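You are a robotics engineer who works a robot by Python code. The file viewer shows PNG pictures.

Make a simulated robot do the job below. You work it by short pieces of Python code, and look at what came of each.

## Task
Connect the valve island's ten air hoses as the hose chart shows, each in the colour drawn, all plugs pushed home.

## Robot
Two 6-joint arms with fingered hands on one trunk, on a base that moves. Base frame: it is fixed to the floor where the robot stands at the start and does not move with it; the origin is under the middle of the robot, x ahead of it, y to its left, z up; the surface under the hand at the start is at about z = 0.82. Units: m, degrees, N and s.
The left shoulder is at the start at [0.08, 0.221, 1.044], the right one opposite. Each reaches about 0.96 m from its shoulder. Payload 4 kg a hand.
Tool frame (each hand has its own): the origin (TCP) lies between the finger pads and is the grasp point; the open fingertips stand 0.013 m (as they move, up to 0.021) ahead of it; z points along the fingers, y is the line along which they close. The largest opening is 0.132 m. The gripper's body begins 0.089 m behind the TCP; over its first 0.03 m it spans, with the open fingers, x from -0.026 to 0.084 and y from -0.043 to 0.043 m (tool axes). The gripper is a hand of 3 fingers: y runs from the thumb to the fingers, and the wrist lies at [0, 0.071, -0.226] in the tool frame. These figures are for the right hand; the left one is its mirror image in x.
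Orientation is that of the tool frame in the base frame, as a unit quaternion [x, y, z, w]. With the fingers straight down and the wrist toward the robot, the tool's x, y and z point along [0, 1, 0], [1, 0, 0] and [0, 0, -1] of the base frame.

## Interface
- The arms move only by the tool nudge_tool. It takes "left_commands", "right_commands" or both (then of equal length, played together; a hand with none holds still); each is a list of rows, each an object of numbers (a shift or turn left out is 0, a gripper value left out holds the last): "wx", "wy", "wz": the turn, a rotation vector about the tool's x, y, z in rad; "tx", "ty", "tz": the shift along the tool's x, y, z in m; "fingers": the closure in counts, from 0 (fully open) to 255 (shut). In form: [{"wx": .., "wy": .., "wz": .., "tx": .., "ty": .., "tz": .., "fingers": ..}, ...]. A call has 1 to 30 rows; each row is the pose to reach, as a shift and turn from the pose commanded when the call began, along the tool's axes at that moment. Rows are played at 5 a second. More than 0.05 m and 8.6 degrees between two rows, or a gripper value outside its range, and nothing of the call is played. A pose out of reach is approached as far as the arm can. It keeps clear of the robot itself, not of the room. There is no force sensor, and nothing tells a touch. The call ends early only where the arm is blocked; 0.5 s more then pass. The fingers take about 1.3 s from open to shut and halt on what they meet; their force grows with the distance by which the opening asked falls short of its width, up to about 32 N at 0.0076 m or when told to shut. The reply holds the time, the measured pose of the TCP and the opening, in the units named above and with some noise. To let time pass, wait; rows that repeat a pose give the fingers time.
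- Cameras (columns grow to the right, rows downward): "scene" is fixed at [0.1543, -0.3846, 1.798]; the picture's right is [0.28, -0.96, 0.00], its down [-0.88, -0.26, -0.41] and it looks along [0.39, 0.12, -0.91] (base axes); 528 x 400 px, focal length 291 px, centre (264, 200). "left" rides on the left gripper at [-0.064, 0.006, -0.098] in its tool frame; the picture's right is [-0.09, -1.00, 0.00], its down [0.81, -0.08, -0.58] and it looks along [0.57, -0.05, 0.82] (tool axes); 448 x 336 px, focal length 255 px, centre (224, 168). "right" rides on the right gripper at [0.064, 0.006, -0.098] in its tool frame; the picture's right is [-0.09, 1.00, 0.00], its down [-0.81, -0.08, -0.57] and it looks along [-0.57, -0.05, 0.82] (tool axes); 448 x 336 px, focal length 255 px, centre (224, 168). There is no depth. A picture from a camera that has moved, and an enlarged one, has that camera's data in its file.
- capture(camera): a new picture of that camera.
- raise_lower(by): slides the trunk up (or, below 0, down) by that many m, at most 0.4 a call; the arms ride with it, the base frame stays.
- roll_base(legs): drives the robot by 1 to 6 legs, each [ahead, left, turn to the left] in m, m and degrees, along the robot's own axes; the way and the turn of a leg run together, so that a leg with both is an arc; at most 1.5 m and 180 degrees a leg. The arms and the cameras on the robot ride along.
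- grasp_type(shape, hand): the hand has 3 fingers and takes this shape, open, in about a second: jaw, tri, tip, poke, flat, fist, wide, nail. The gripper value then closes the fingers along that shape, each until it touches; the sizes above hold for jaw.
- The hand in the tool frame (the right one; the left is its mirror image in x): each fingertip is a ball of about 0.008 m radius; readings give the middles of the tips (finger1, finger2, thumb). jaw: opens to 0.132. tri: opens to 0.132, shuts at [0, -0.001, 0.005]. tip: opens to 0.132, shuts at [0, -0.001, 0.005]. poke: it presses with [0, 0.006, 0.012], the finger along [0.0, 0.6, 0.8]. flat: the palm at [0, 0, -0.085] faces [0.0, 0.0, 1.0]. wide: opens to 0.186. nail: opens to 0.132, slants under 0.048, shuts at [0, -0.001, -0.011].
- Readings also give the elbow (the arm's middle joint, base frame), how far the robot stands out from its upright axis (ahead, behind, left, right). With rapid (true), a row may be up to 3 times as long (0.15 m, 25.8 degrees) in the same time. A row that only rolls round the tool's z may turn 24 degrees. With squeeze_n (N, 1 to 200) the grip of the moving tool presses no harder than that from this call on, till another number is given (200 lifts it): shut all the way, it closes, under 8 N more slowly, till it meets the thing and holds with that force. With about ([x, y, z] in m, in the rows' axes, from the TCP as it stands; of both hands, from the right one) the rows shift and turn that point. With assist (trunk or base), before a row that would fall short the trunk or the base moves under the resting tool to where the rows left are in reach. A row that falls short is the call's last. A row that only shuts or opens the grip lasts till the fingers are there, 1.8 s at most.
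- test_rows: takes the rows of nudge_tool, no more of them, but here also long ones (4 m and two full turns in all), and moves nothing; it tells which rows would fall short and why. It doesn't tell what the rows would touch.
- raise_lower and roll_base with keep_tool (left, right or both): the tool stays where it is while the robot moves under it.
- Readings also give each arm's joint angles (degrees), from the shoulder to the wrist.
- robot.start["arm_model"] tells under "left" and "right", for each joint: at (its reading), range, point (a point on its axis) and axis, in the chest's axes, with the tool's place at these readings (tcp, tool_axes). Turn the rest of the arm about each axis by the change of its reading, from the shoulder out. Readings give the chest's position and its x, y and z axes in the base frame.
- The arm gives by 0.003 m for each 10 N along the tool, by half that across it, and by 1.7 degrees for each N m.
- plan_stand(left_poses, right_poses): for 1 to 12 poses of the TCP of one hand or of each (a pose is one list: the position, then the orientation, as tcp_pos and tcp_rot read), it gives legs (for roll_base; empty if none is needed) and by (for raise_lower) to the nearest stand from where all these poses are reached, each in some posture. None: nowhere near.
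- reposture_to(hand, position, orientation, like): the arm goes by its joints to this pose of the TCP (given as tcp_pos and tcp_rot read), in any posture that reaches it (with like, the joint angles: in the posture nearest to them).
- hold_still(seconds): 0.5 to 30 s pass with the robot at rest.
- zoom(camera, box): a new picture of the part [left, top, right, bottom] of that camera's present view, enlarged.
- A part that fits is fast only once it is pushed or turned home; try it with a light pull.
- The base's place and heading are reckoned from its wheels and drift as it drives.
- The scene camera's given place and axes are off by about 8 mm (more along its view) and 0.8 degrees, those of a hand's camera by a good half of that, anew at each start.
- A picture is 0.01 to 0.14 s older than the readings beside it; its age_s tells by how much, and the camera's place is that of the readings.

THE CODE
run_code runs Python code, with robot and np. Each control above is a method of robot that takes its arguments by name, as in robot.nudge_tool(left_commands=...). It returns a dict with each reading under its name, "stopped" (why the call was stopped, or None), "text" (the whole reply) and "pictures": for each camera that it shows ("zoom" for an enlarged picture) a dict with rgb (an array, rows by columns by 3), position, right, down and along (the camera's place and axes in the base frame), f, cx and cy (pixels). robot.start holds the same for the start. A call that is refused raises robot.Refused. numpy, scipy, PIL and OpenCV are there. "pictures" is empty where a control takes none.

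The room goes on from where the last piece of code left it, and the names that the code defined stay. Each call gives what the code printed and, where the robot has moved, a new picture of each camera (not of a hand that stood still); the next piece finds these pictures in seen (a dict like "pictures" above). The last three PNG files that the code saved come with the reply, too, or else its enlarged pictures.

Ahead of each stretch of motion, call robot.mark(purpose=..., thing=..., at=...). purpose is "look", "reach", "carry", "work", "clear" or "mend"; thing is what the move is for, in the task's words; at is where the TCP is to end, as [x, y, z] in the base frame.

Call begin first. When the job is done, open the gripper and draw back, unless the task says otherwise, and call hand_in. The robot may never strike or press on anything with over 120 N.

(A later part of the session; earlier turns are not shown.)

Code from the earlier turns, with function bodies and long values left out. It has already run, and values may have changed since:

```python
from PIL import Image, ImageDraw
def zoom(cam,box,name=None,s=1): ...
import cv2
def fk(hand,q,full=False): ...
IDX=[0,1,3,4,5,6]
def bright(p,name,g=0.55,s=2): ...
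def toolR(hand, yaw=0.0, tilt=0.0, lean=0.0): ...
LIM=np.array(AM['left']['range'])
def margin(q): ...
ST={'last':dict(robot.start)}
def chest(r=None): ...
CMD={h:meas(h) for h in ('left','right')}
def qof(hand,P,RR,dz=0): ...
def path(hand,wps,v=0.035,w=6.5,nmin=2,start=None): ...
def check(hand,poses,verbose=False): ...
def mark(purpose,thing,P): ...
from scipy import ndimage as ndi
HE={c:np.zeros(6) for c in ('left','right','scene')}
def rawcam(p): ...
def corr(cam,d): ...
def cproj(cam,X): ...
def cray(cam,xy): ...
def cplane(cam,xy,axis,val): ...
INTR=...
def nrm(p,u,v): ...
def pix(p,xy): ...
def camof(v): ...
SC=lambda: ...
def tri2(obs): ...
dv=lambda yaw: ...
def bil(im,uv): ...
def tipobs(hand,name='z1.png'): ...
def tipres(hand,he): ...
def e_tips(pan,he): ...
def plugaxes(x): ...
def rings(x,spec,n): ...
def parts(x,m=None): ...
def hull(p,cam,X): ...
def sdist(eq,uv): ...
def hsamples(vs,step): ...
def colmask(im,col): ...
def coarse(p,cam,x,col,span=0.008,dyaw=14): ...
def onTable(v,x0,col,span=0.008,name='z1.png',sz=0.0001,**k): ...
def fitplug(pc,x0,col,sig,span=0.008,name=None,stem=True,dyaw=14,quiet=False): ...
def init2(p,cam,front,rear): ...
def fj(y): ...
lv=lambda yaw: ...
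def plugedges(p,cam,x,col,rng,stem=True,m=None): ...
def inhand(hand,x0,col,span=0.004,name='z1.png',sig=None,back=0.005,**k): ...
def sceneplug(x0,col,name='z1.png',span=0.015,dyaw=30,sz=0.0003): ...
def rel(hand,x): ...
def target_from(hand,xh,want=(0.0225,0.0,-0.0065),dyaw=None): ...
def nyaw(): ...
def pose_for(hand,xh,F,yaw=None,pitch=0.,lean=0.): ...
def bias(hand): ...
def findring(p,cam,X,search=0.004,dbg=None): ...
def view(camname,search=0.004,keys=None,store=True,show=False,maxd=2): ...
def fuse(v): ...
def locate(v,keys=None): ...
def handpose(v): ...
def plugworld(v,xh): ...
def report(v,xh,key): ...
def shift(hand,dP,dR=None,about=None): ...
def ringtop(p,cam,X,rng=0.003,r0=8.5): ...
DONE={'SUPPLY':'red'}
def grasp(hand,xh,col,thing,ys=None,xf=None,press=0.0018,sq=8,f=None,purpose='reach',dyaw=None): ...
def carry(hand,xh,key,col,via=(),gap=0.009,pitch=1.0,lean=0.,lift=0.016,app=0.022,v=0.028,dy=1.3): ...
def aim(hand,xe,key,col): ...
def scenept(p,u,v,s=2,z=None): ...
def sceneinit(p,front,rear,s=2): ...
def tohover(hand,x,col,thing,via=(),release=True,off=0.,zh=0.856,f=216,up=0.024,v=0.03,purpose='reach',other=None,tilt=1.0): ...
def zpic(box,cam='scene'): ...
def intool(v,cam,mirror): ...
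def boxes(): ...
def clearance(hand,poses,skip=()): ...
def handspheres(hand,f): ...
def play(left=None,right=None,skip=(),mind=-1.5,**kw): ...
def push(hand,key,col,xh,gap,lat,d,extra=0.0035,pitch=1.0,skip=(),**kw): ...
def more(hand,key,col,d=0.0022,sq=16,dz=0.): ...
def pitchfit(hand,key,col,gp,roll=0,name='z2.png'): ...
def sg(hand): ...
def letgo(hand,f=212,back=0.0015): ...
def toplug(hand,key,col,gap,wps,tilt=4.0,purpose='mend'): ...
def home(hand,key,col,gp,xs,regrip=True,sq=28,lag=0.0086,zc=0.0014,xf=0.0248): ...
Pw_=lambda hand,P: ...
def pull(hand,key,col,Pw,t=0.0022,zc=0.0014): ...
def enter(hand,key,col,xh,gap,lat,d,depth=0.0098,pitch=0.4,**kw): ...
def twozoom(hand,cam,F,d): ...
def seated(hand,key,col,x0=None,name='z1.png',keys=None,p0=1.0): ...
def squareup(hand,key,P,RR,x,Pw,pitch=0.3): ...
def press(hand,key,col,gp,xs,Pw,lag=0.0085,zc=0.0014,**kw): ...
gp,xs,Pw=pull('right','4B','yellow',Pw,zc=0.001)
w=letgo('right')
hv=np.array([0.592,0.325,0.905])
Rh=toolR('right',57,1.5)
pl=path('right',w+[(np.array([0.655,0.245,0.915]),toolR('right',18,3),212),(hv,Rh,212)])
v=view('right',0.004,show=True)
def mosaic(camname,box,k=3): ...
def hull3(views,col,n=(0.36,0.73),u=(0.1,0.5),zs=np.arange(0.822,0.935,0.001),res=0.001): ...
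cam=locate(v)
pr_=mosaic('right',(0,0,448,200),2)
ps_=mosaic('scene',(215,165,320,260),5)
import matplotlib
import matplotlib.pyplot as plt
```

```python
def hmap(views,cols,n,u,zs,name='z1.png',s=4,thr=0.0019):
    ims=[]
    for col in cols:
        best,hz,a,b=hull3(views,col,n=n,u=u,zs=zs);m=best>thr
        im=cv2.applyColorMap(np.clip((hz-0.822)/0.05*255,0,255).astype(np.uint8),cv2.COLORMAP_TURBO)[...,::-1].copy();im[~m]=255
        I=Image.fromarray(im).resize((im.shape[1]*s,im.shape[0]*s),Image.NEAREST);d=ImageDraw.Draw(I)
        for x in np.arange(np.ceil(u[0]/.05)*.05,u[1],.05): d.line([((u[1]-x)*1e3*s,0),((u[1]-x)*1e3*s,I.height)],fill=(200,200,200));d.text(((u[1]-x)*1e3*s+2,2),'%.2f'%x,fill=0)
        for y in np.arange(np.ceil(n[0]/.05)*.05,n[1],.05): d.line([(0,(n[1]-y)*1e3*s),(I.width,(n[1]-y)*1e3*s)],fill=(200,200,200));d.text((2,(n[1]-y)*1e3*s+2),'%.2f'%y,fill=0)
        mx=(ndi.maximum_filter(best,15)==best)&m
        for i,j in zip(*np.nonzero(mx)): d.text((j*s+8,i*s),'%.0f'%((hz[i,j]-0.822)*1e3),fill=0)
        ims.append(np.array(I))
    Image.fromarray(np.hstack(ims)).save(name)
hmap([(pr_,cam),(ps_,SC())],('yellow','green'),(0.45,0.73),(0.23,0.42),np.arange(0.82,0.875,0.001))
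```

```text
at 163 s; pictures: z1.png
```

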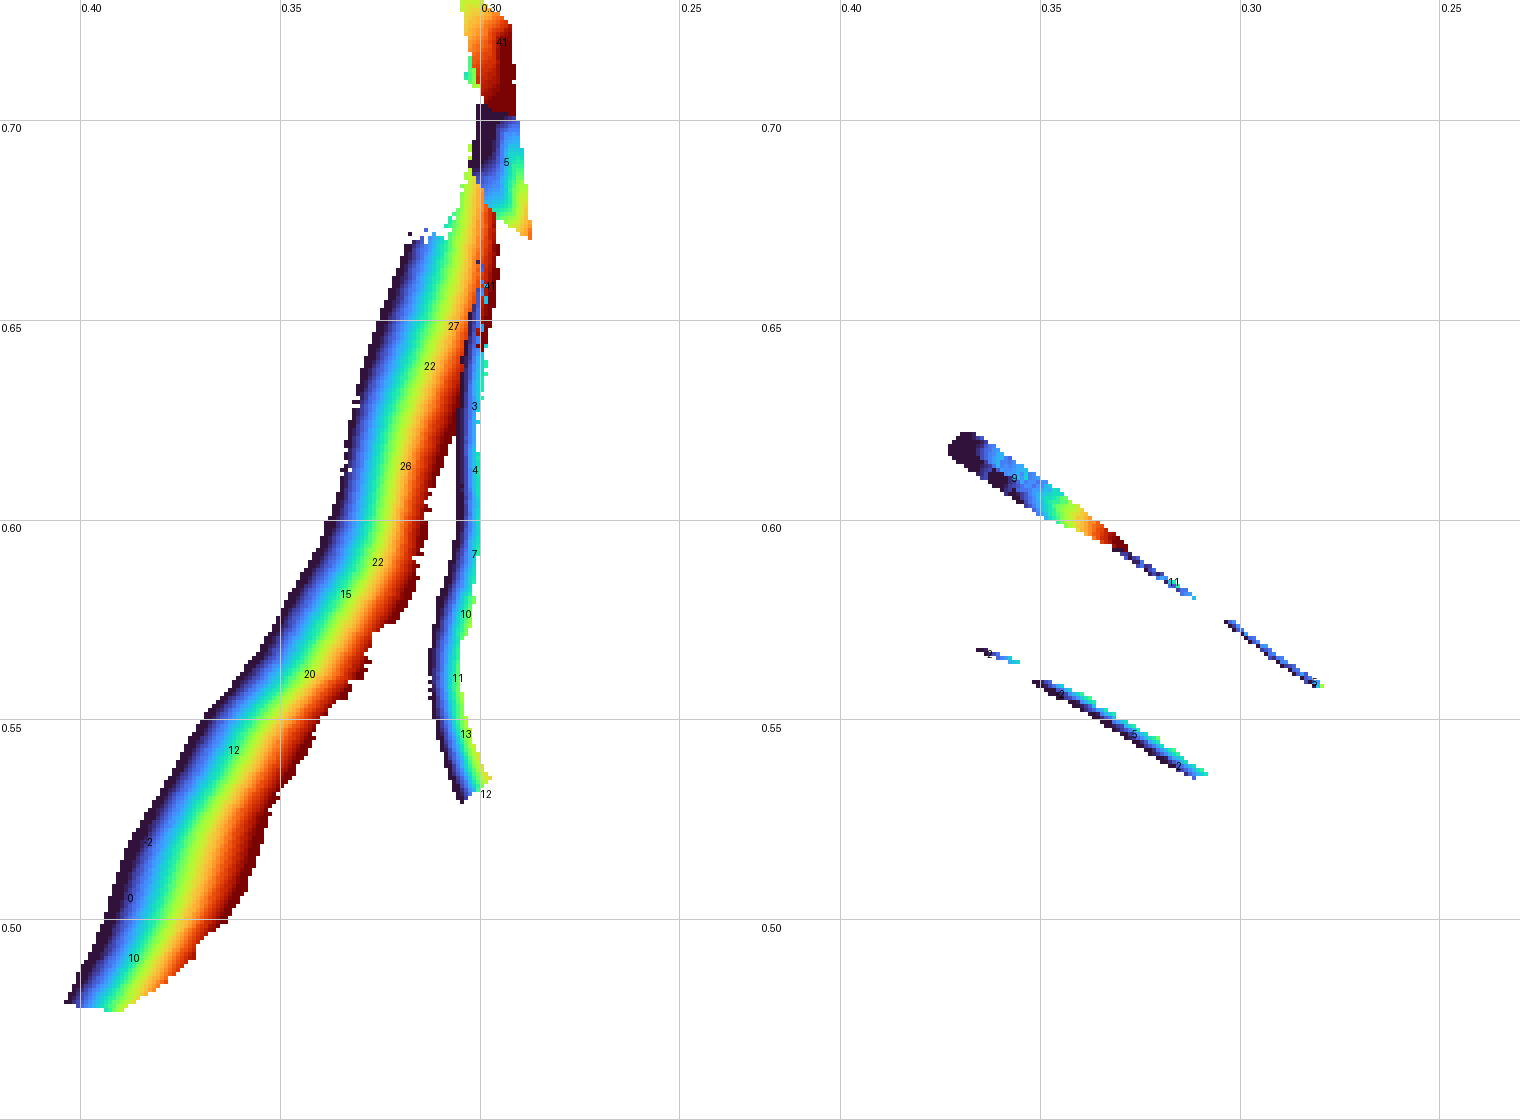

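```python
zb2=zoom('scene',(205,225,275,285),'z1.png',2)
def arm(hand,P,RR):
    q=qof(hand,P,RR)
    if q is None: return None
    c,Rc=chest();pts=fk(hand,q,True)[2];return q.round(0)[IDX],(c+Rc@pts[3]).round(2),(c+Rc@pts[5]).round(2)
for P,yaw,tl,ln in [((0.345,0.135,0.835),-90,0,0),((0.345,0.135,0.835),-75,0,0),((0.315,0.135,0.822),-90,0,0),((0.315,0.135,0.822),-75,0,0),((0.30,0.16,0.92),-90,20,0),((0.31,0.24,1.03),-90,35,0),((0.38,0.36,1.12),-80,45,0),((0.42,0.46,1.12),-70,40,0),((0.42,0.46,1.12),-45,45,0),((0.39,0.64,0.86),-70,0,0)]:
    print(P,yaw,tl,arm('left',np.array(P),toolR('left',yaw,tl,ln)))
for P,yaw,tl in [((0.58,-0.08,0.93),-15,15),((0.6,-0.08,0.93),0,10)]:
    print(arm('right',np.array(P),toolR('right',yaw,tl)))
print(ST['last']['stands out'])
```

```text
(0.345, 0.135, 0.835) -90 0 (array([ -72.,   -4.,   99.,  -38.,  -83., -107.]), array([0.17, 0.46, 1.07]), array([0.27, 0.14, 1.06]))
(0.345, 0.135, 0.835) -75 0 (array([-72.,  -1.,  96., -40., -92., -95.]), array([0.17, 0.44, 1.07]), array([0.28, 0.12, 1.06]))
(0.315, 0.135, 0.822) -90 0 (array([ -76.,   -5.,   98.,  -39.,  -84., -102.]), array([0.16, 0.47, 1.07]), array([0.24, 0.14, 1.05]))
(0.315, 0.135, 0.822) -75 0 (array([-77.,  -2.,  95., -40., -94., -91.]), array([0.17, 0.45, 1.07]), array([0.25, 0.12, 1.05]))
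(0.3, 0.16, 0.92) -90 20 (array([-74., -20., 126., -34., -77., -99.]), array([0.14, 0.56, 1.08]), array([0.23, 0.24, 1.13]))
(0.31, 0.24, 1.03) -90 35 (array([ -54.,  -38.,  150.,  -17.,  -63., -112.]), array([0.04, 0.64, 1.12]), array([0.24, 0.37, 1.21]))
(0.38, 0.36, 1.12) -80 45 (array([  15.,  -34.,  160.,   37.,  -81., -158.]), array([-0.01,  0.43,  1.11]), array([0.28, 0.5 , 1.28]))
(0.42, 0.46, 1.12) -70 40 (array([  35.,  -21.,  156.,   40.,  -94., -162.]), array([0.08, 0.42, 1.08]), array([0.3 , 0.57, 1.29]))
(0.42, 0.46, 1.12) -45 45 (array([  28.,  -38.,  161.,   20.,  -69., -143.]), array([-0.01,  0.38,  1.12]), array([0.26, 0.52, 1.28]))
(0.39, 0.64, 0.86) -70 0 (array([ 42., -26., 122.,  16., -59., 155.]), array([0.07, 0.39, 1.09]), array([0.32, 0.62, 1.09]))
(array([   4.,    1.,  108.,  -43., -100.,  -85.]), array([0.21, 0.03, 1.07]), array([0.54, 0.  , 1.15]))
(array([   6.,    5.,  105.,  -39.,  -94., -101.]), array([0.23, 0.03, 1.07]), array([ 0.56, -0.01,  1.15]))
[0.572, 0.29, 0.405, 0.321]
at 163 s; pictures: z1.png
```

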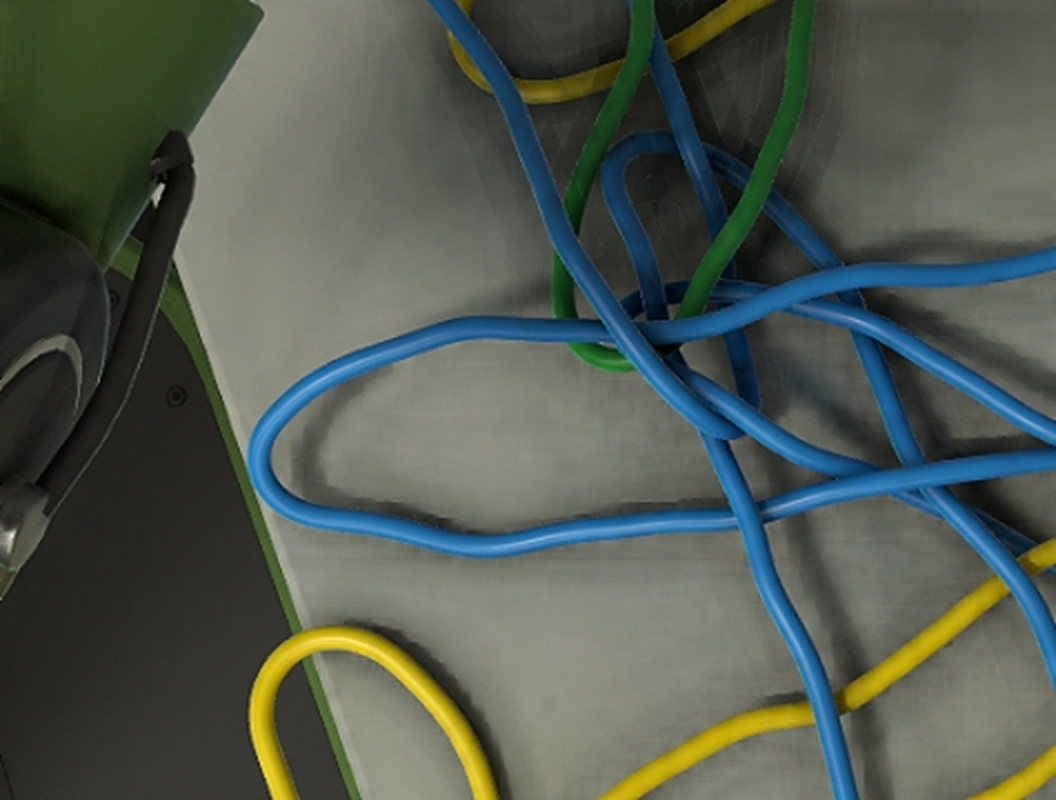

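```python
p=robot.capture(camera='scene')['pictures']['scene']
bright(p,'s0.png',g=0.7,s=2)
print(cproj(SC(),np.array([0.5,0.25,0.83]))*291+[264,200])
for P in [(0.33,0.75,0.82),(0.33,-0.22,0.82),(0.78,0.75,0.82),(0.78,-0.22,0.82)]:
    print(cproj(SC(),np.array(P))*291+[264,200])
```

```text
[252.9477 220.1493]
[170.4364 133.4443]
[259.9233 383.6354]
[268.9831 101.4031]
[392.6154 317.4743]
at 163 s; pictures: s0.png
```

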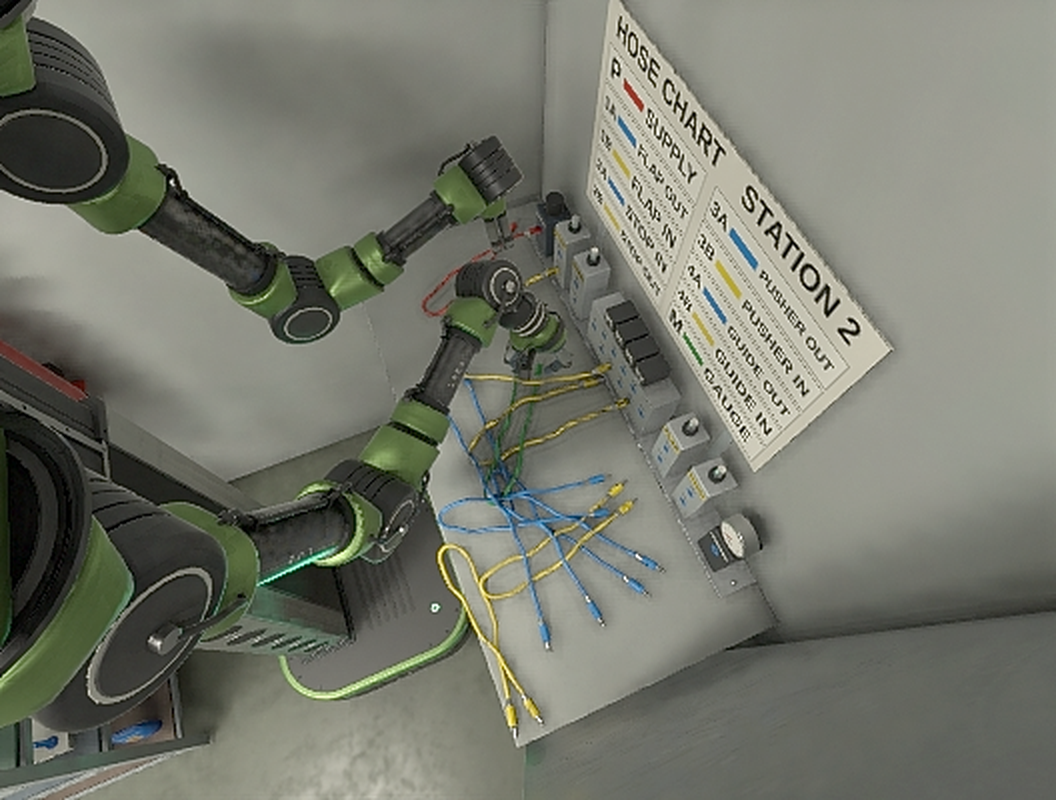

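```python
p=zoom('scene',(205,170,345,276));bright(p,'s1.png',g=0.7,s=2.4)
p=zoom('scene',(205,240,385,376));bright(p,'s2.png',g=0.7,s=2.2)
p=robot.capture(camera='right')['pictures']['right'];bright(p,'s3.png',g=0.7,s=2)
```

```text
at 163 s; pictures: s1.png, s2.png, s3.png
```

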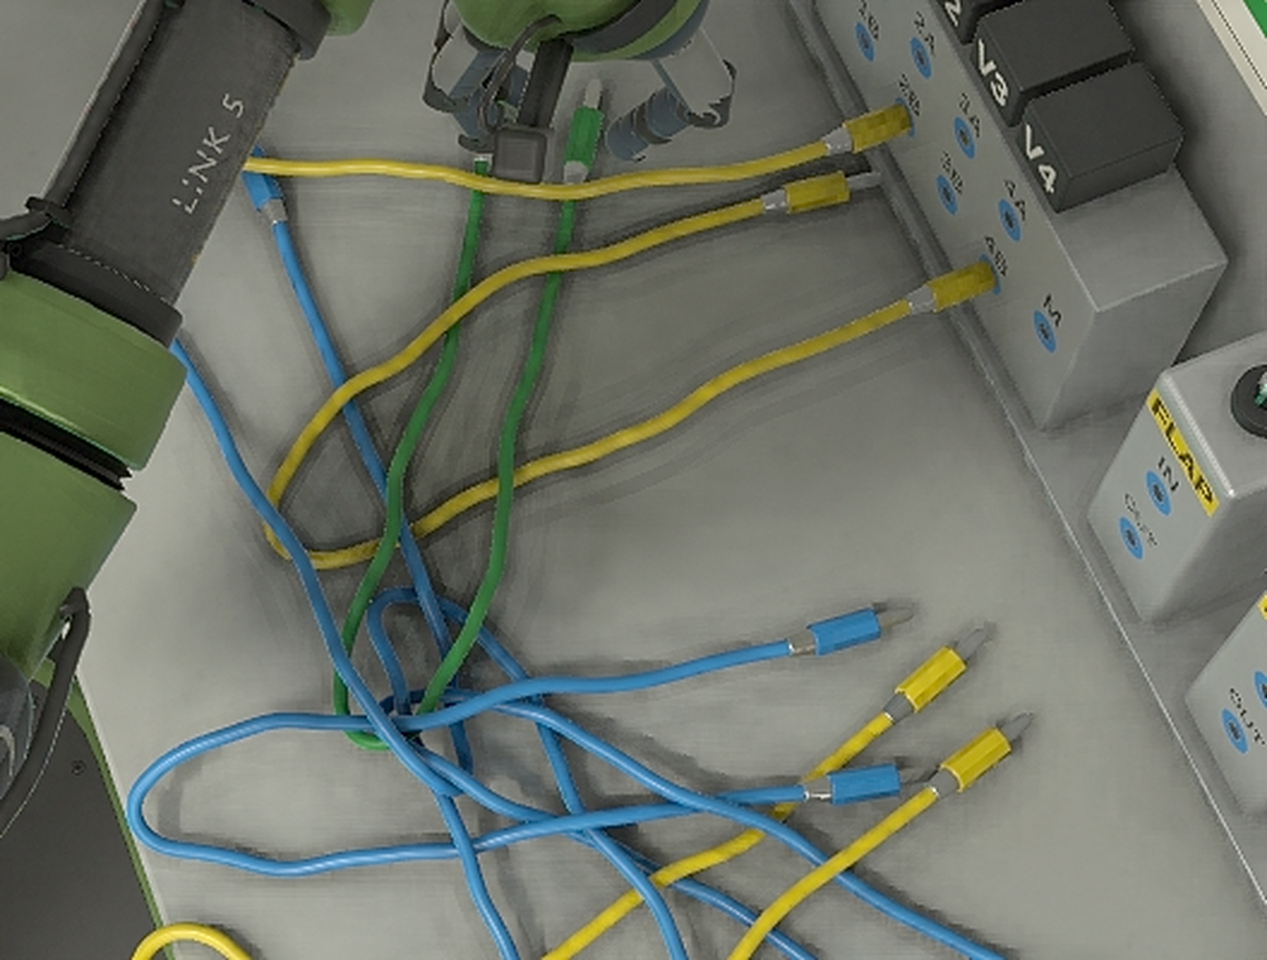

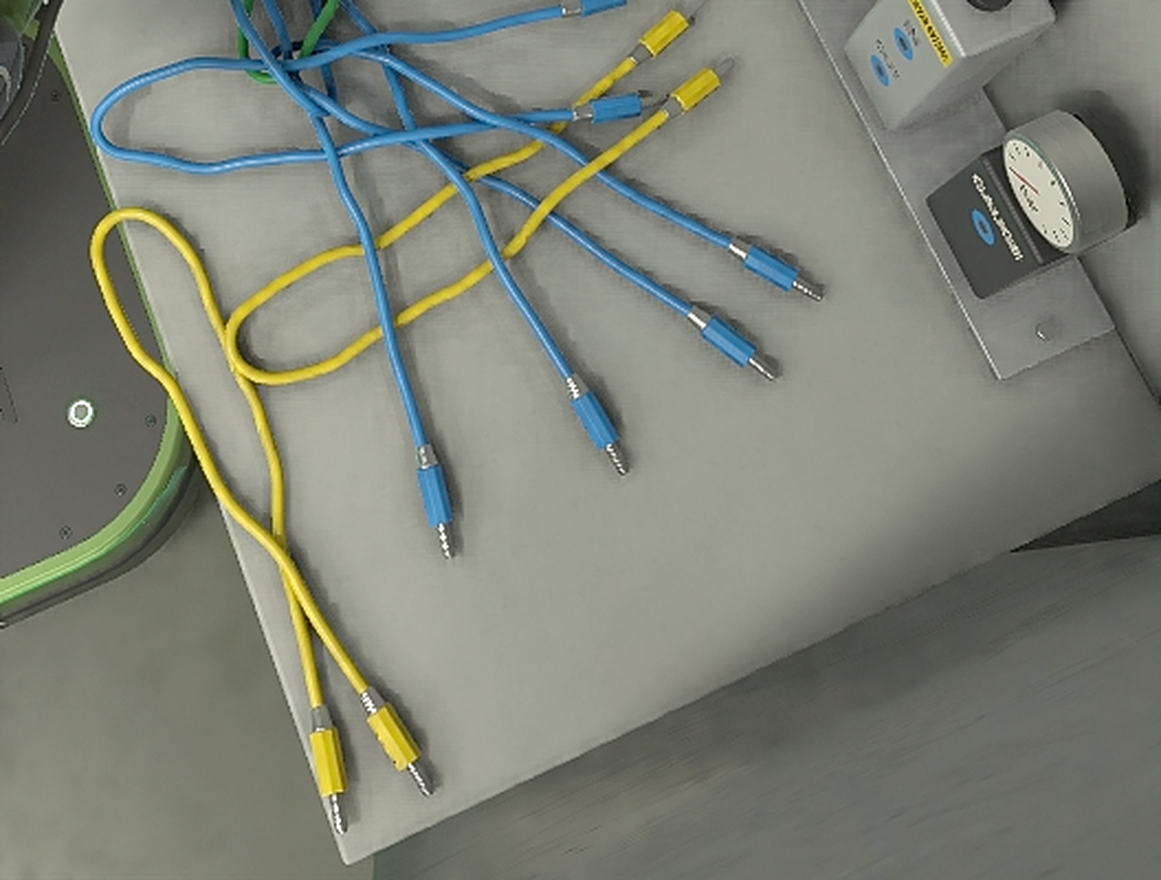

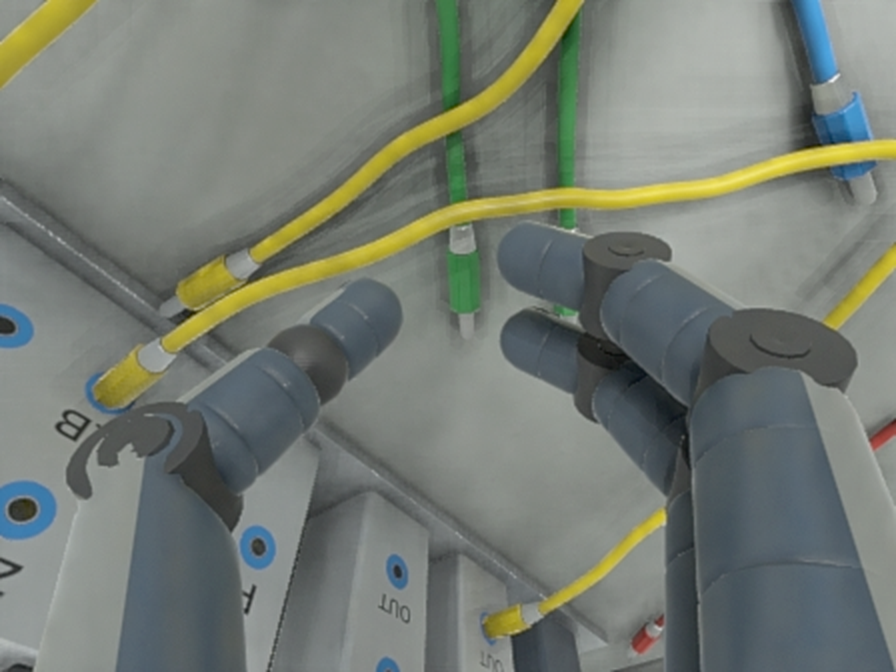

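```python
print(chest()[0], IDX, LIM[IDX].T)
print('right park',arm('right',np.array([0.58,-0.08,0.93]),toolR('right',-15,15)))
print('left now',arm('left',*CMD['left']),'right now',arm('right',*CMD['right']))
for P in [(0.35,0.135,0.87),(0.315,0.135,0.822),(0.32,0.15,0.92),(0.33,0.17,1.0),(0.36,0.2,1.08),(0.40,0.25,1.14),(0.5,0.4,1.15),(0.6,0.52,1.14),(0.55,0.52,1.0),(0.40,0.52,0.86)]:
    best=[]
    for yaw in (-120,-105,-90,-75,-60,-45):
        for tilt in (-15,0,15,30,45):
            for lean in (-45,-30,-15,0,15,30,45):
                q=qof('left',np.array(P),toolR('left',yaw,tilt,lean));best.append((round(margin(q)),yaw,tilt,lean))
    best.sort(reverse=True);print(P,best[:5],[b for b in best if b[1:]==(-90,0,0)])
```

```text
[0.0851 0.2535 1.4425] [0, 1, 3, 4, 5, 6] [[-107.  -66.    2. -164. -115. -172.]
 [ 107.  124.  147.  164.  115.  172.]]
right park (array([   4.,    1.,  108.,  -43., -100.,  -85.]), array([0.21, 0.03, 1.07]), array([0.54, 0.  , 1.15]))
left now (array([   6.,   10.,  102.,  -40.,  -99., -105.]), array([0.27, 0.48, 1.08]), array([0.6 , 0.52, 1.17])) right now (array([ -42.,   18.,   84.,  -38.,  -88., -108.]), array([0.27, 0.13, 1.1 ]), array([0.53, 0.36, 1.13]))
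(0.35, 0.135, 0.87) [(45, -90, 45, -45), (40, -75, 45, -45), (40, -90, 30, -30), (40, -120, 45, 30), (39, -90, 45, -30)] [(28, -90, 0, 0)]
(0.315, 0.135, 0.822) [(51, -90, 45, -45), (47, -75, 30, -45), (46, -75, 45, -45), (45, -90, 45, -30), (45, -90, 30, -30)] [(31, -90, 0, 0)]
(0.32, 0.15, 0.92) [(32, -90, 45, -45), (32, -105, 45, -45), (32, -105, 30, -30), (32, -120, 45, 30), (31, -105, 45, 45)] [(19, -90, 0, 0)]
(0.33, 0.17, 1.0) [(23, -120, 45, 45), (23, -120, 45, -30), (22, -105, 45, 45), (20, -90, 45, -45), (19, -90, 45, 45)] [(9, -90, 0, 0)]
(0.36, 0.2, 1.08) [(15, -90, 0, 45), (14, -75, 15, 45), (14, -105, -15, 45), (14, -105, -15, 30), (13, -60, 30, 45)] [(1, -90, 0, 0)]
(0.4, 0.25, 1.14) [(12, -90, -15, 45), (11, -60, 15, 45), (11, -75, 0, 45), (10, -45, 30, 45), (9, -45, 45, 45)] [(-6, -90, 0, 0)]
(0.5, 0.4, 1.15) [(20, -120, 45, 45), (13, -60, -15, 45), (12, -45, 0, 45), (11, -45, -15, 45), (11, -105, 45, 45)] [(-1, -90, 0, 0)]
(0.6, 0.52, 1.14) [(26, -120, 30, 45), (25, -45, -15, 45), (24, -105, 45, 45), (24, -105, 30, 45), (23, -120, 15, 45)] [(-4, -90, 0, 0)]
(0.55, 0.52, 1.0) [(40, -90, 45, 45), (36, -105, 30, 45), (33, -120, 15, 45), (32, -75, 45, 45), (32, -105, 30, 30)] [(-1, -90, 0, 0)]
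(0.4, 0.52, 0.86) [(35, -75, 45, 15), (33, -90, 30, 15), (32, -60, 45, 15), (31, -60, -15, 30), (31, -105, 15, 30)] [(11, -90, 0, 0)]
at 163 s; pictures: none, as the robot has not moved
```

```python
def links(hand,P,RR):
    q=qof(hand,P,RR);c,Rc=chest();pts=[c+Rc@p for p in fk(hand,q,True)[2]]
    return [pts[1],pts[3],pts[5],np.array(P)+RR@[0,0,-0.1],np.array(P)]
def segd(a,b,c,d):
    t=np.linspace(0,1,15)[:,None];A=a+t*(b-a);B=c+t*(d-c);return np.linalg.norm(A[:,None]-B[None],axis=2).min()
def armgap(L,Rr):
    a=links('left',*L[:2]);b=links('right',*Rr[:2]);return min(segd(a[i],a[i+1],b[j],b[j+1]) for i in range(4) for j in range(4))
Lh=(np.array([0.345,0.135,0.875]),toolR('left',-90,20))
print(arm('left',*Lh))
for P,y,t in [((0.58,-0.08,0.93),-15,15),((0.56,-0.12,0.93),-15,15),((0.56,-0.12,0.93),0,15),((0.56,-0.10,0.93),10,15),((0.52,-0.10,0.93),15,15),((0.56,-0.10,0.93),20,20),((0.56,-0.08,0.93),25,25)]:
    Rr=(np.array(P),toolR('right',y,t));print(P,y,t,arm('right',*Rr),round(armgap(Lh,Rr),3),clearance('right',[(*Rr,212)]))
```

```text
(array([ -67.,  -15.,  114.,  -32.,  -68., -102.]), array([0.14, 0.53, 1.07]), array([0.27, 0.21, 1.09]))
(0.58, -0.08, 0.93) -15 15 (array([   4.,    1.,  108.,  -43., -100.,  -85.]), array([0.21, 0.03, 1.07]), array([0.54, 0.  , 1.15])) 0.179 {}
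(0.56, -0.12, 0.93) -15 15 (array([ 10.,  -1., 110., -41., -96., -90.]), array([0.19, 0.03, 1.07]), array([ 0.52, -0.04,  1.15])) 0.192 {}
(0.56, -0.12, 0.93) 0 15 (array([  13.,   -3.,  113.,  -35.,  -86., -103.]), array([0.18, 0.03, 1.07]), array([ 0.5 , -0.05,  1.15])) 0.197 {}
(0.56, -0.1, 0.93) 10 15 (array([  12.,   -5.,  115.,  -32.,  -81., -110.]), array([0.16, 0.03, 1.07]), array([ 0.49, -0.04,  1.15])) 0.196 {}
(0.52, -0.1, 0.93) 15 15 (array([  15.,  -12.,  121.,  -28.,  -77., -117.]), array([0.12, 0.04, 1.07]), array([ 0.45, -0.05,  1.15])) 0.202 {}
(0.56, -0.1, 0.93) 20 20 (array([  17.,   -9.,  118.,  -22.,  -71., -120.]), array([0.14, 0.04, 1.07]), array([ 0.46, -0.06,  1.14])) 0.203 {}
(0.56, -0.08, 0.93) 25 25 (array([  17.,  -12.,  119.,  -17.,  -64., -122.]), array([0.12, 0.04, 1.07]), array([ 0.44, -0.06,  1.13])) 0.204 {}
at 163 s; pictures: none, as the robot has not moved
```

```python
pr=path('right',[(np.array([0.585,0.25,0.925]),toolR('right',40,14),212),(np.array([0.58,-0.08,0.93]),toolR('right',-15,15),212)],v=0.04)
pl=path('left',[(np.array([0.54,0.50,0.94]),toolR('left',-25,14),205),(np.array([0.37,0.20,0.91]),toolR('left',-85,20),190),(np.array([0.345,0.14,0.88]),toolR('left',-90,20),190,0.025)],v=0.035)
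n=max(len(pr),len(pl));prr=pr+[pr[-1]]*(n-len(pr))
print(len(pr),len(pl),check('right',pr),check('left',pl),[round(armgap(a,b),2) for a,b in zip(pl,prr)])
```

```text
14 19 14.448011558427552 16.361353315696874 [np.float64(0.16), np.float64(0.17), np.float64(0.18), np.float64(0.2), np.float64(0.21), np.float64(0.22), np.float64(0.23), np.float64(0.25), np.float64(0.26), np.float64(0.27), np.float64(0.28), np.float64(0.28), np.float64(0.27), np.float64(0.26), np.float64(0.24), np.float64(0.22), np.float64(0.2), np.float64(0.19), np.float64(0.18)]
at 163 s; pictures: none, as the robot has not moved
```

```python
mark('reach','blue hose threaded through the pile: its loop',pl[-1][0])
r=play(left=pl,right=pr)
p=robot.capture(camera='left')['pictures']['left'];bright(p,'s3.png',g=0.7,s=2)
p=zoom('scene',(185,130,365,266));bright(p,'s1.png',g=0.7,s=2.2)
```

```text
left at [0.3463 0.1387 0.8815] err mm [ 1.2548 -1.294   1.5   ] deg [ 0.19  0.27 -0.15] open 0.0326
right at [ 0.5809 -0.0786  0.9297] err mm [ 0.9005  1.4144 -0.3   ] deg [ 0.14  0.08 -0.28] open 0.0215
at 168 s; pictures: scene, right, left, s3.png, s1.png
```

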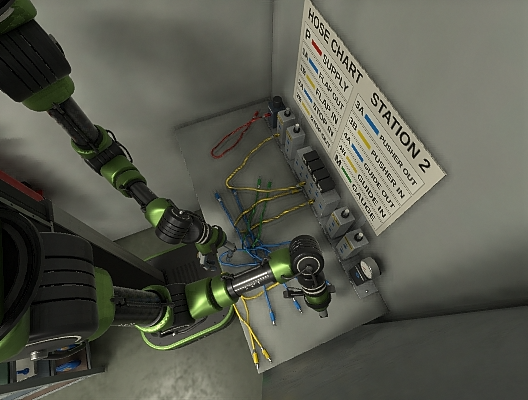

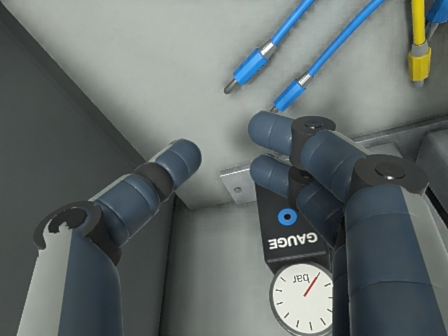

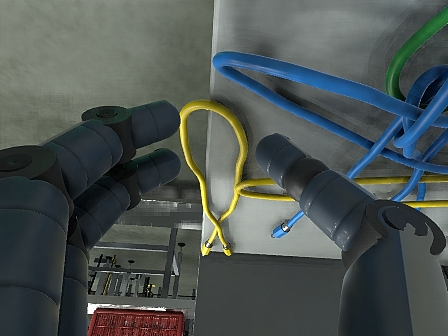

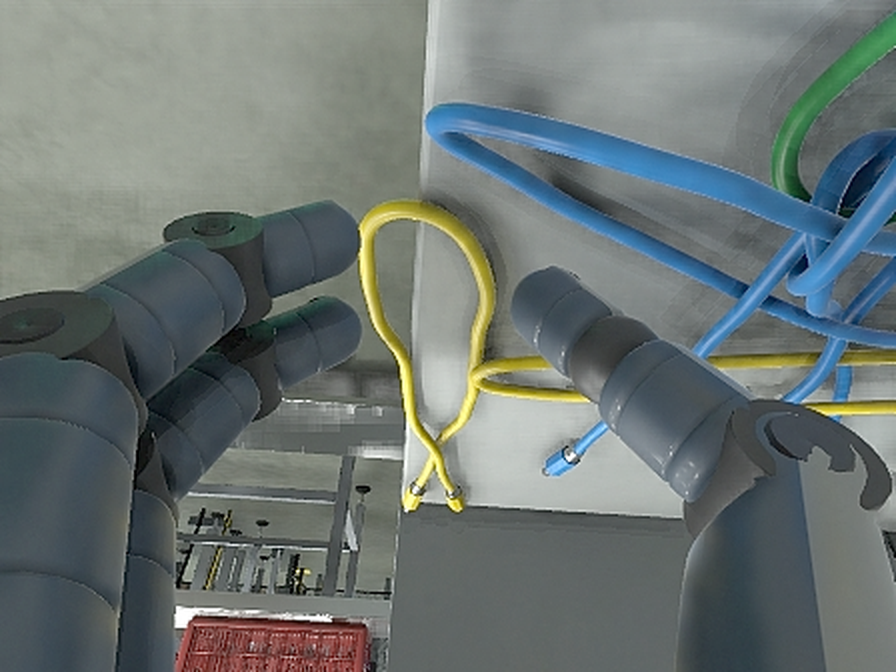

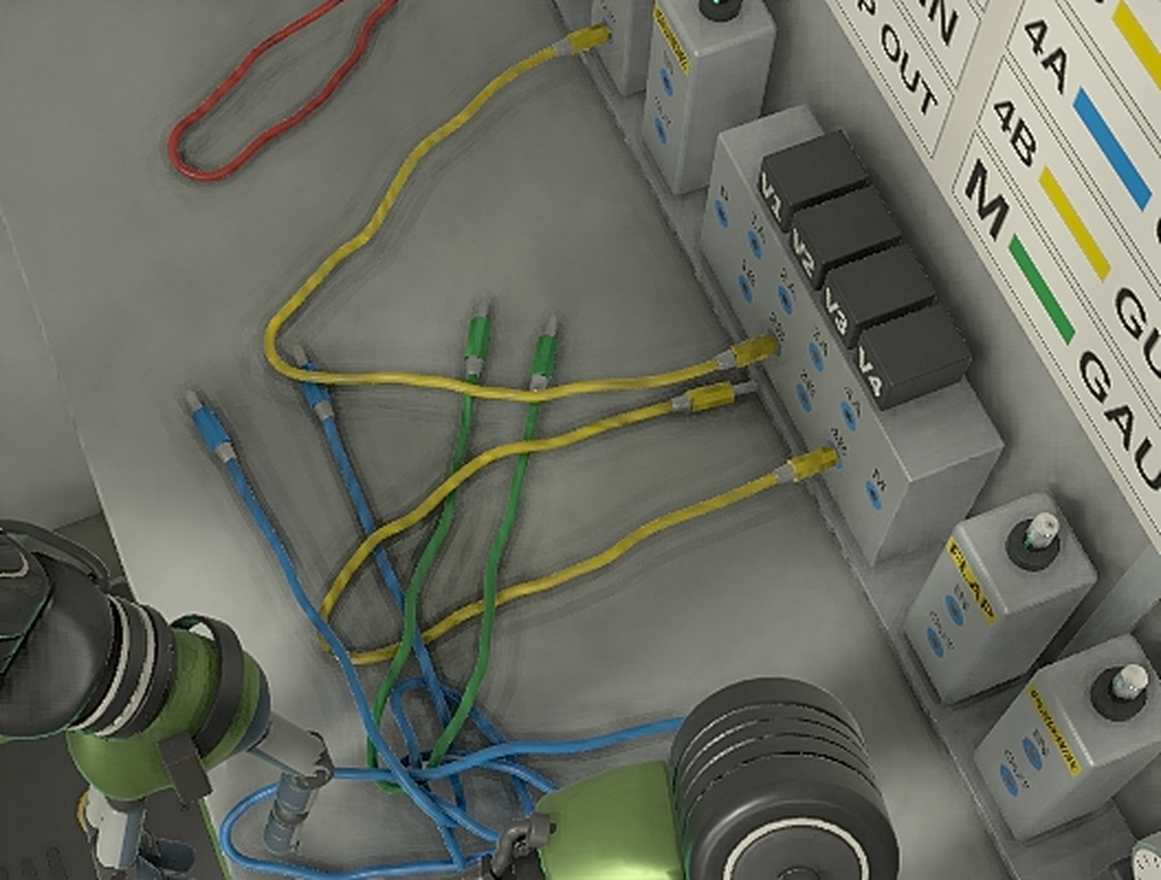

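```python
ps=zoom('scene',(205,226,293,292));bright(ps,'s1.png',g=0.7,s=2)
pL=zoom('left',(180,0,448,201));bright(pL,'s2.png',g=0.7,s=2)
```

```text
at 168 s; pictures: s1.png, s2.png
```

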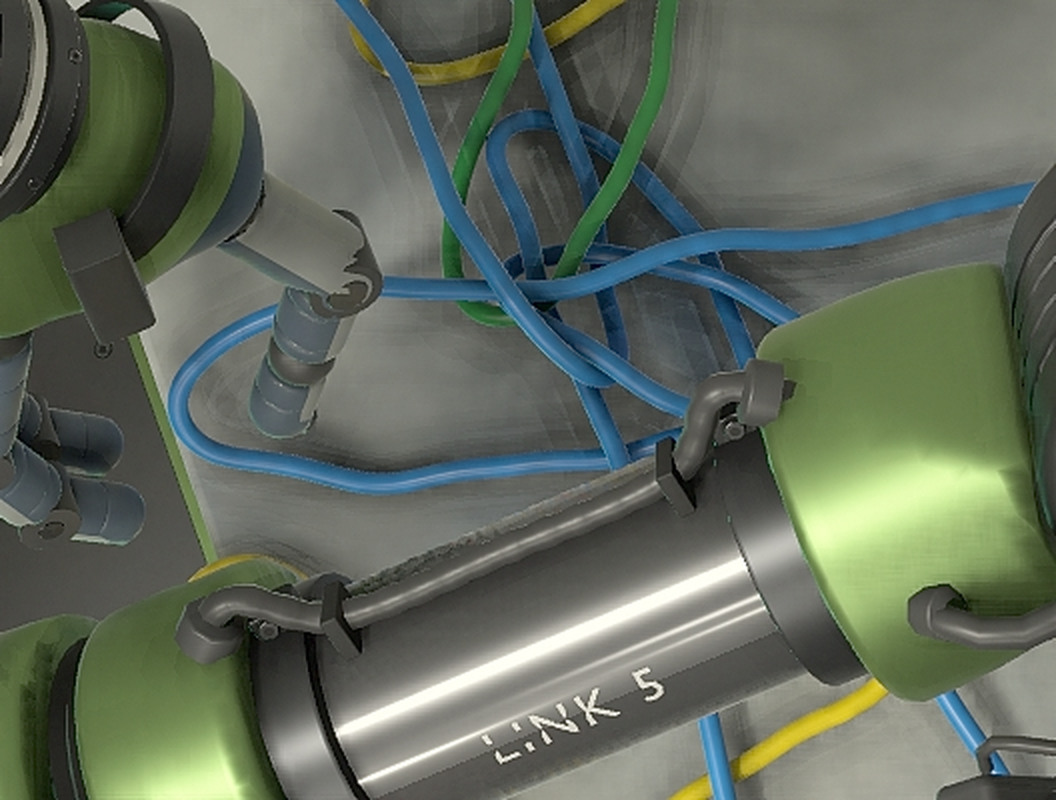

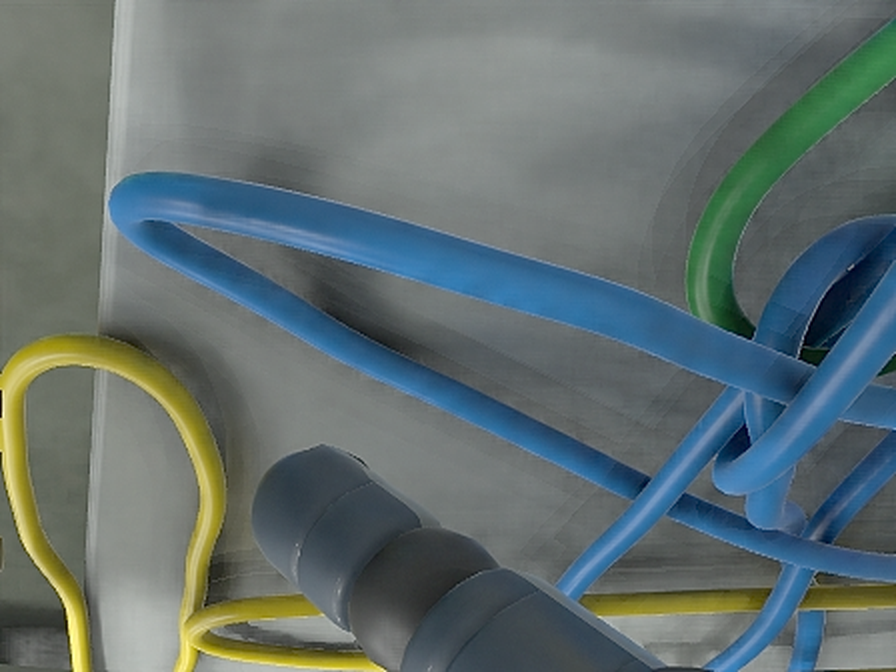

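```python
def hcam(hand):
    p0=robot.capture(camera=hand)['pictures'][hand];return corr(rawcam(p0),HE[hand])
def tri_curve(pa,cama,A,pb,camb,B,s=2):
    """for each point of polyline A (pixels in pa) find the nearest ray of polyline B"""
    B=np.array(B,float);t=np.linspace(0,len(B)-1,400);Bd=np.c_[np.interp(t,np.arange(len(B)),B[:,0]),np.interp(t,np.arange(len(B)),B[:,1])]
    rb=[cray(camb,nrm(pb,*(b/s))) for b in Bd];out=[]
    for a in A:
        o,d=cray(cama,nrm(pa,a[0]/s,a[1]/s));c=[]
        for o2,d2 in rb:
            x=np.linalg.lstsq(np.c_[d,-d2],o2-o,rcond=None)[0];X=o+x[0]*d;Y=o2+x[1]*d2;c.append((np.linalg.norm(X-Y),(X+Y)/2))
        e,X=min(c,key=lambda z:z[0]);out.append(X);print(a,X.round(4),round(e*1e3,1))
    return np.array(out)
cL=hcam('left')
print('upper leg');_=tri_curve(pL,cL,[(135,198),(200,203),(300,225),(450,268),(600,308),(720,355)],ps,SC(),[(180,405),(190,370),(220,340),(265,318),(330,298),(390,288),(470,292),(550,293)])
print('lower leg');_=tri_curve(pL,cL,[(160,240),(250,293),(360,352),(500,420),(640,487)],ps,SC(),[(180,405),(190,440),(230,458),(300,467),(370,484),(450,475),(520,463),(610,460)])
print('edge',cplane(cL,nrm(pL,110/2,60/2),2,0.822),cplane(cL,nrm(pL,92/2,500/2),2,0.822))
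```

```text
upper leg
(135, 198) [0.3448 0.1591 0.8411] 0.6
(200, 203) [0.3527 0.1651 0.8507] 0.0
(300, 225) [0.3645 0.1674 0.8571] 0.0
(450, 268) [0.3826 0.1662 0.8614] 0.1
(600, 308) [0.4026 0.1629 0.8619] 0.1
(720, 355) [0.424  0.1551 0.8591] 0.0
lower leg
(160, 240) [0.3488 0.1463 0.8315] 0.0
(250, 293) [0.365  0.1357 0.8287] 0.0
(360, 352) [0.3887 0.1212 0.824 ] 0.1
(500, 420) [0.4185 0.1117 0.8293] 0.1
(640, 487) [0.4503 0.1004 0.834 ] 2.1
edge [0.3395 0.168  0.822 ] [0.3392 0.0685 0.822 ]
at 168 s; pictures: none, as the robot has not moved
```

```python
Rg=toolR('left',-90,10)
wps=[(np.array([0.349,0.146,0.862]),toolR('left',-90,14),190,0.012),(np.array([0.347,0.147,0.839]),Rg,190,0.012),(np.array([0.325,0.156,0.837]),Rg,190,0.012),(np.array([0.306,0.160,0.832]),Rg,190,0.012)]
pl=path('left',wps);pl+=[(pl[-1][0],Rg,255)]*2
for P,RR,f in pl:
    s=handspheres('left',f);C=s[:,:3]@RR.T+P;m=C[:,0]>0.339-s[:,3]
    print(P,round(float((C[m,2]-s[m,3]).min()),4) if m.any() else None,round(armgap((P,RR),CMD['right']),3))
mark('reach','blue hose threaded through the pile: its loop',pl[-1][0])
r=play(left=pl,squeeze_n=10)
p=robot.capture(camera='left')['pictures']['left'];bright(p,'s3.png',g=0.7,s=2)
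```

```text
[0.3465 0.142  0.8758] 0.8628 0.182
[0.3486 0.1451 0.8671] 0.8541 0.179
[0.3488 0.1463 0.8548] 0.8417 0.173
[0.3477 0.1467 0.8415] 0.8284 0.167
[0.3436 0.1486 0.8383] 0.8251 0.166
[0.331  0.154  0.8375] 0.8244 0.17
[0.3193 0.1575 0.836 ] 0.8228 0.172
[0.3105 0.1593 0.8335] 0.8204 0.174
[0.306 0.16  0.832] 0.8245 0.174
[0.306 0.16  0.832] 0.8356 0.174
[0.306 0.16  0.832] 0.8356 0.174
left at [0.3078 0.1603 0.8335] err mm [1.792  0.3305 1.5   ] deg [ 0.06  0.11 -0.07] open 0.0001
at 173 s; pictures: scene, left, s3.png
```

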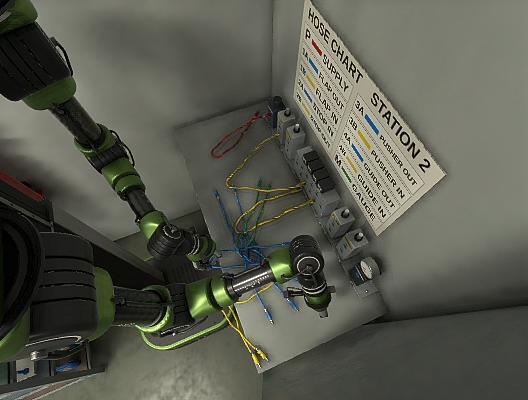

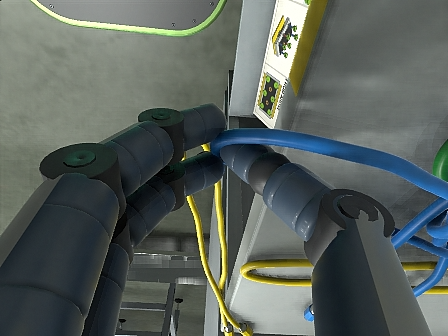

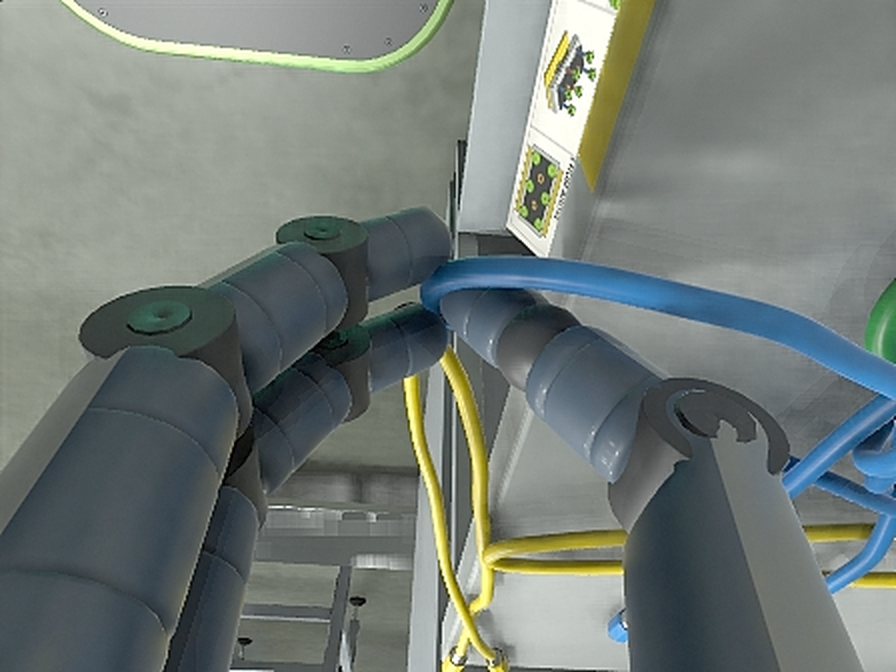

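```python
pL=zoom('left',(170,90,320,202));bright(pL,'s2.png',g=0.6,s=2)
ps=zoom('scene',(185,226,273,292));bright(ps,'s1.png',g=0.7,s=2)
print(ST['last']['left_fingertips'])
```

```text
[[-0.0109, 0.0054, 0.0059], [0.0115, 0.0042, 0.0048], [-0.0001, -0.0098, 0.0053]]
at 174 s; pictures: s2.png, s1.png
```

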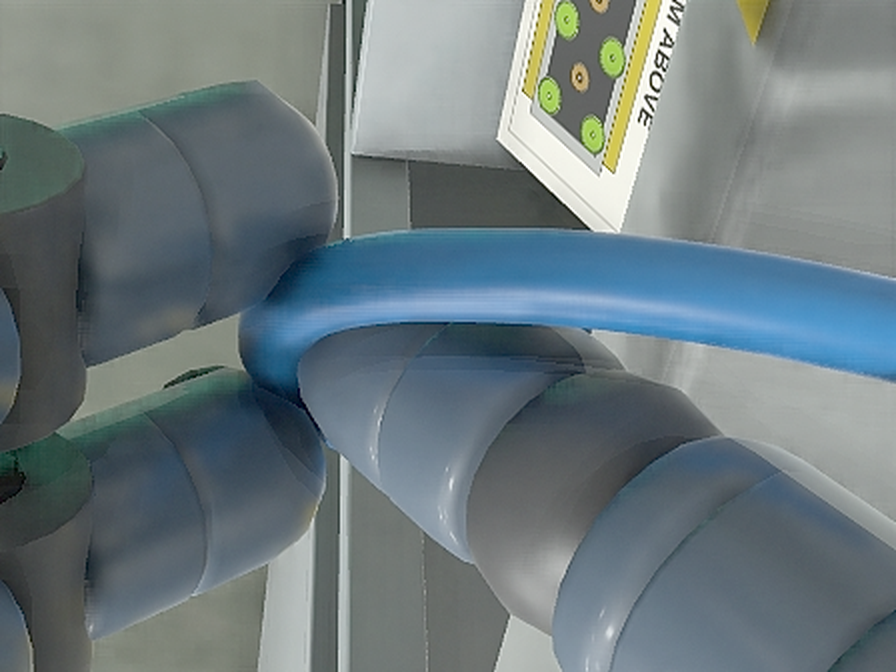

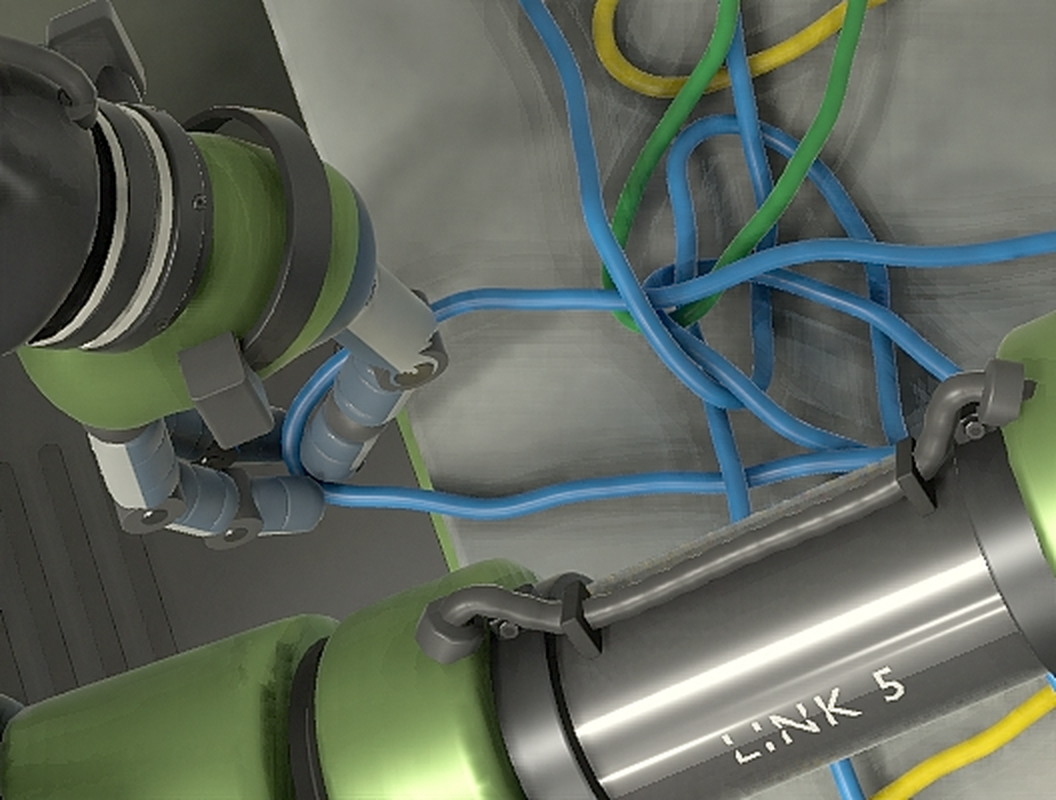

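```python
wps=[(np.array([0.312,0.162,0.89]),toolR('left',-90,10,3),255,0.018),(np.array([0.345,0.170,0.97]),toolR('left',-90,8,15),255,0.02),(np.array([0.385,0.18,1.04]),toolR('left',-90,5,28),255,0.02)]
pl=path('left',wps)
print(len(pl),check('left',pl),min(armgap(a,CMD['right']) for a in pl))
for P,y,t,l in [((0.43,0.20,1.12),-90,0,42),((0.45,0.22,1.16),-90,0,45),((0.45,0.22,1.16),-90,0,55),((0.47,0.26,1.18),-90,0,55),((0.62,0.52,1.16),-90,0,55)]: print(P,arm('left',np.array(P),toolR('left',y,t,l)))
mark('carry','blue hose: drawn out of the pile by its loop',pl[-1][0])
r=play(left=pl)
p=robot.capture(camera='left')['pictures']['left'];bright(p,'s3.png',g=0.7,s=2)
p=zoom('scene',(185,180,385,332));bright(p,'s1.png',g=0.7,s=2.2)
```

```text
14 15.88153034051453 0.16530092319310466
(0.43, 0.2, 1.12) (array([ -76.,   -8.,  135.,  -76.,  -84., -128.]), array([0.16, 0.49, 1.07]), array([0.23, 0.2 , 1.24]))
(0.45, 0.22, 1.16) (array([ -72.,   -8.,  140.,  -75.,  -81., -134.]), array([0.16, 0.49, 1.07]), array([0.24, 0.22, 1.27]))
(0.45, 0.22, 1.16) (array([ -76.,  -12.,  137.,  -86.,  -76., -124.]), array([0.15, 0.51, 1.07]), array([0.22, 0.22, 1.23]))
(0.47, 0.26, 1.18) (array([ -69.,  -16.,  143.,  -81.,  -70., -128.]), array([0.14, 0.53, 1.07]), array([0.24, 0.26, 1.25]))
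(0.62, 0.52, 1.16) (array([ 12., -16., 140.,  23., -31., 161.]), array([0.1 , 0.46, 1.07]), array([0.39, 0.52, 1.23]))
left at [0.3864 0.18   1.0412] err mm [1.4189 0.0417 1.2   ] deg [ 0.24  0.42 -0.21] open 0.0001
at 179 s; pictures: scene, left, s3.png, s1.png
```

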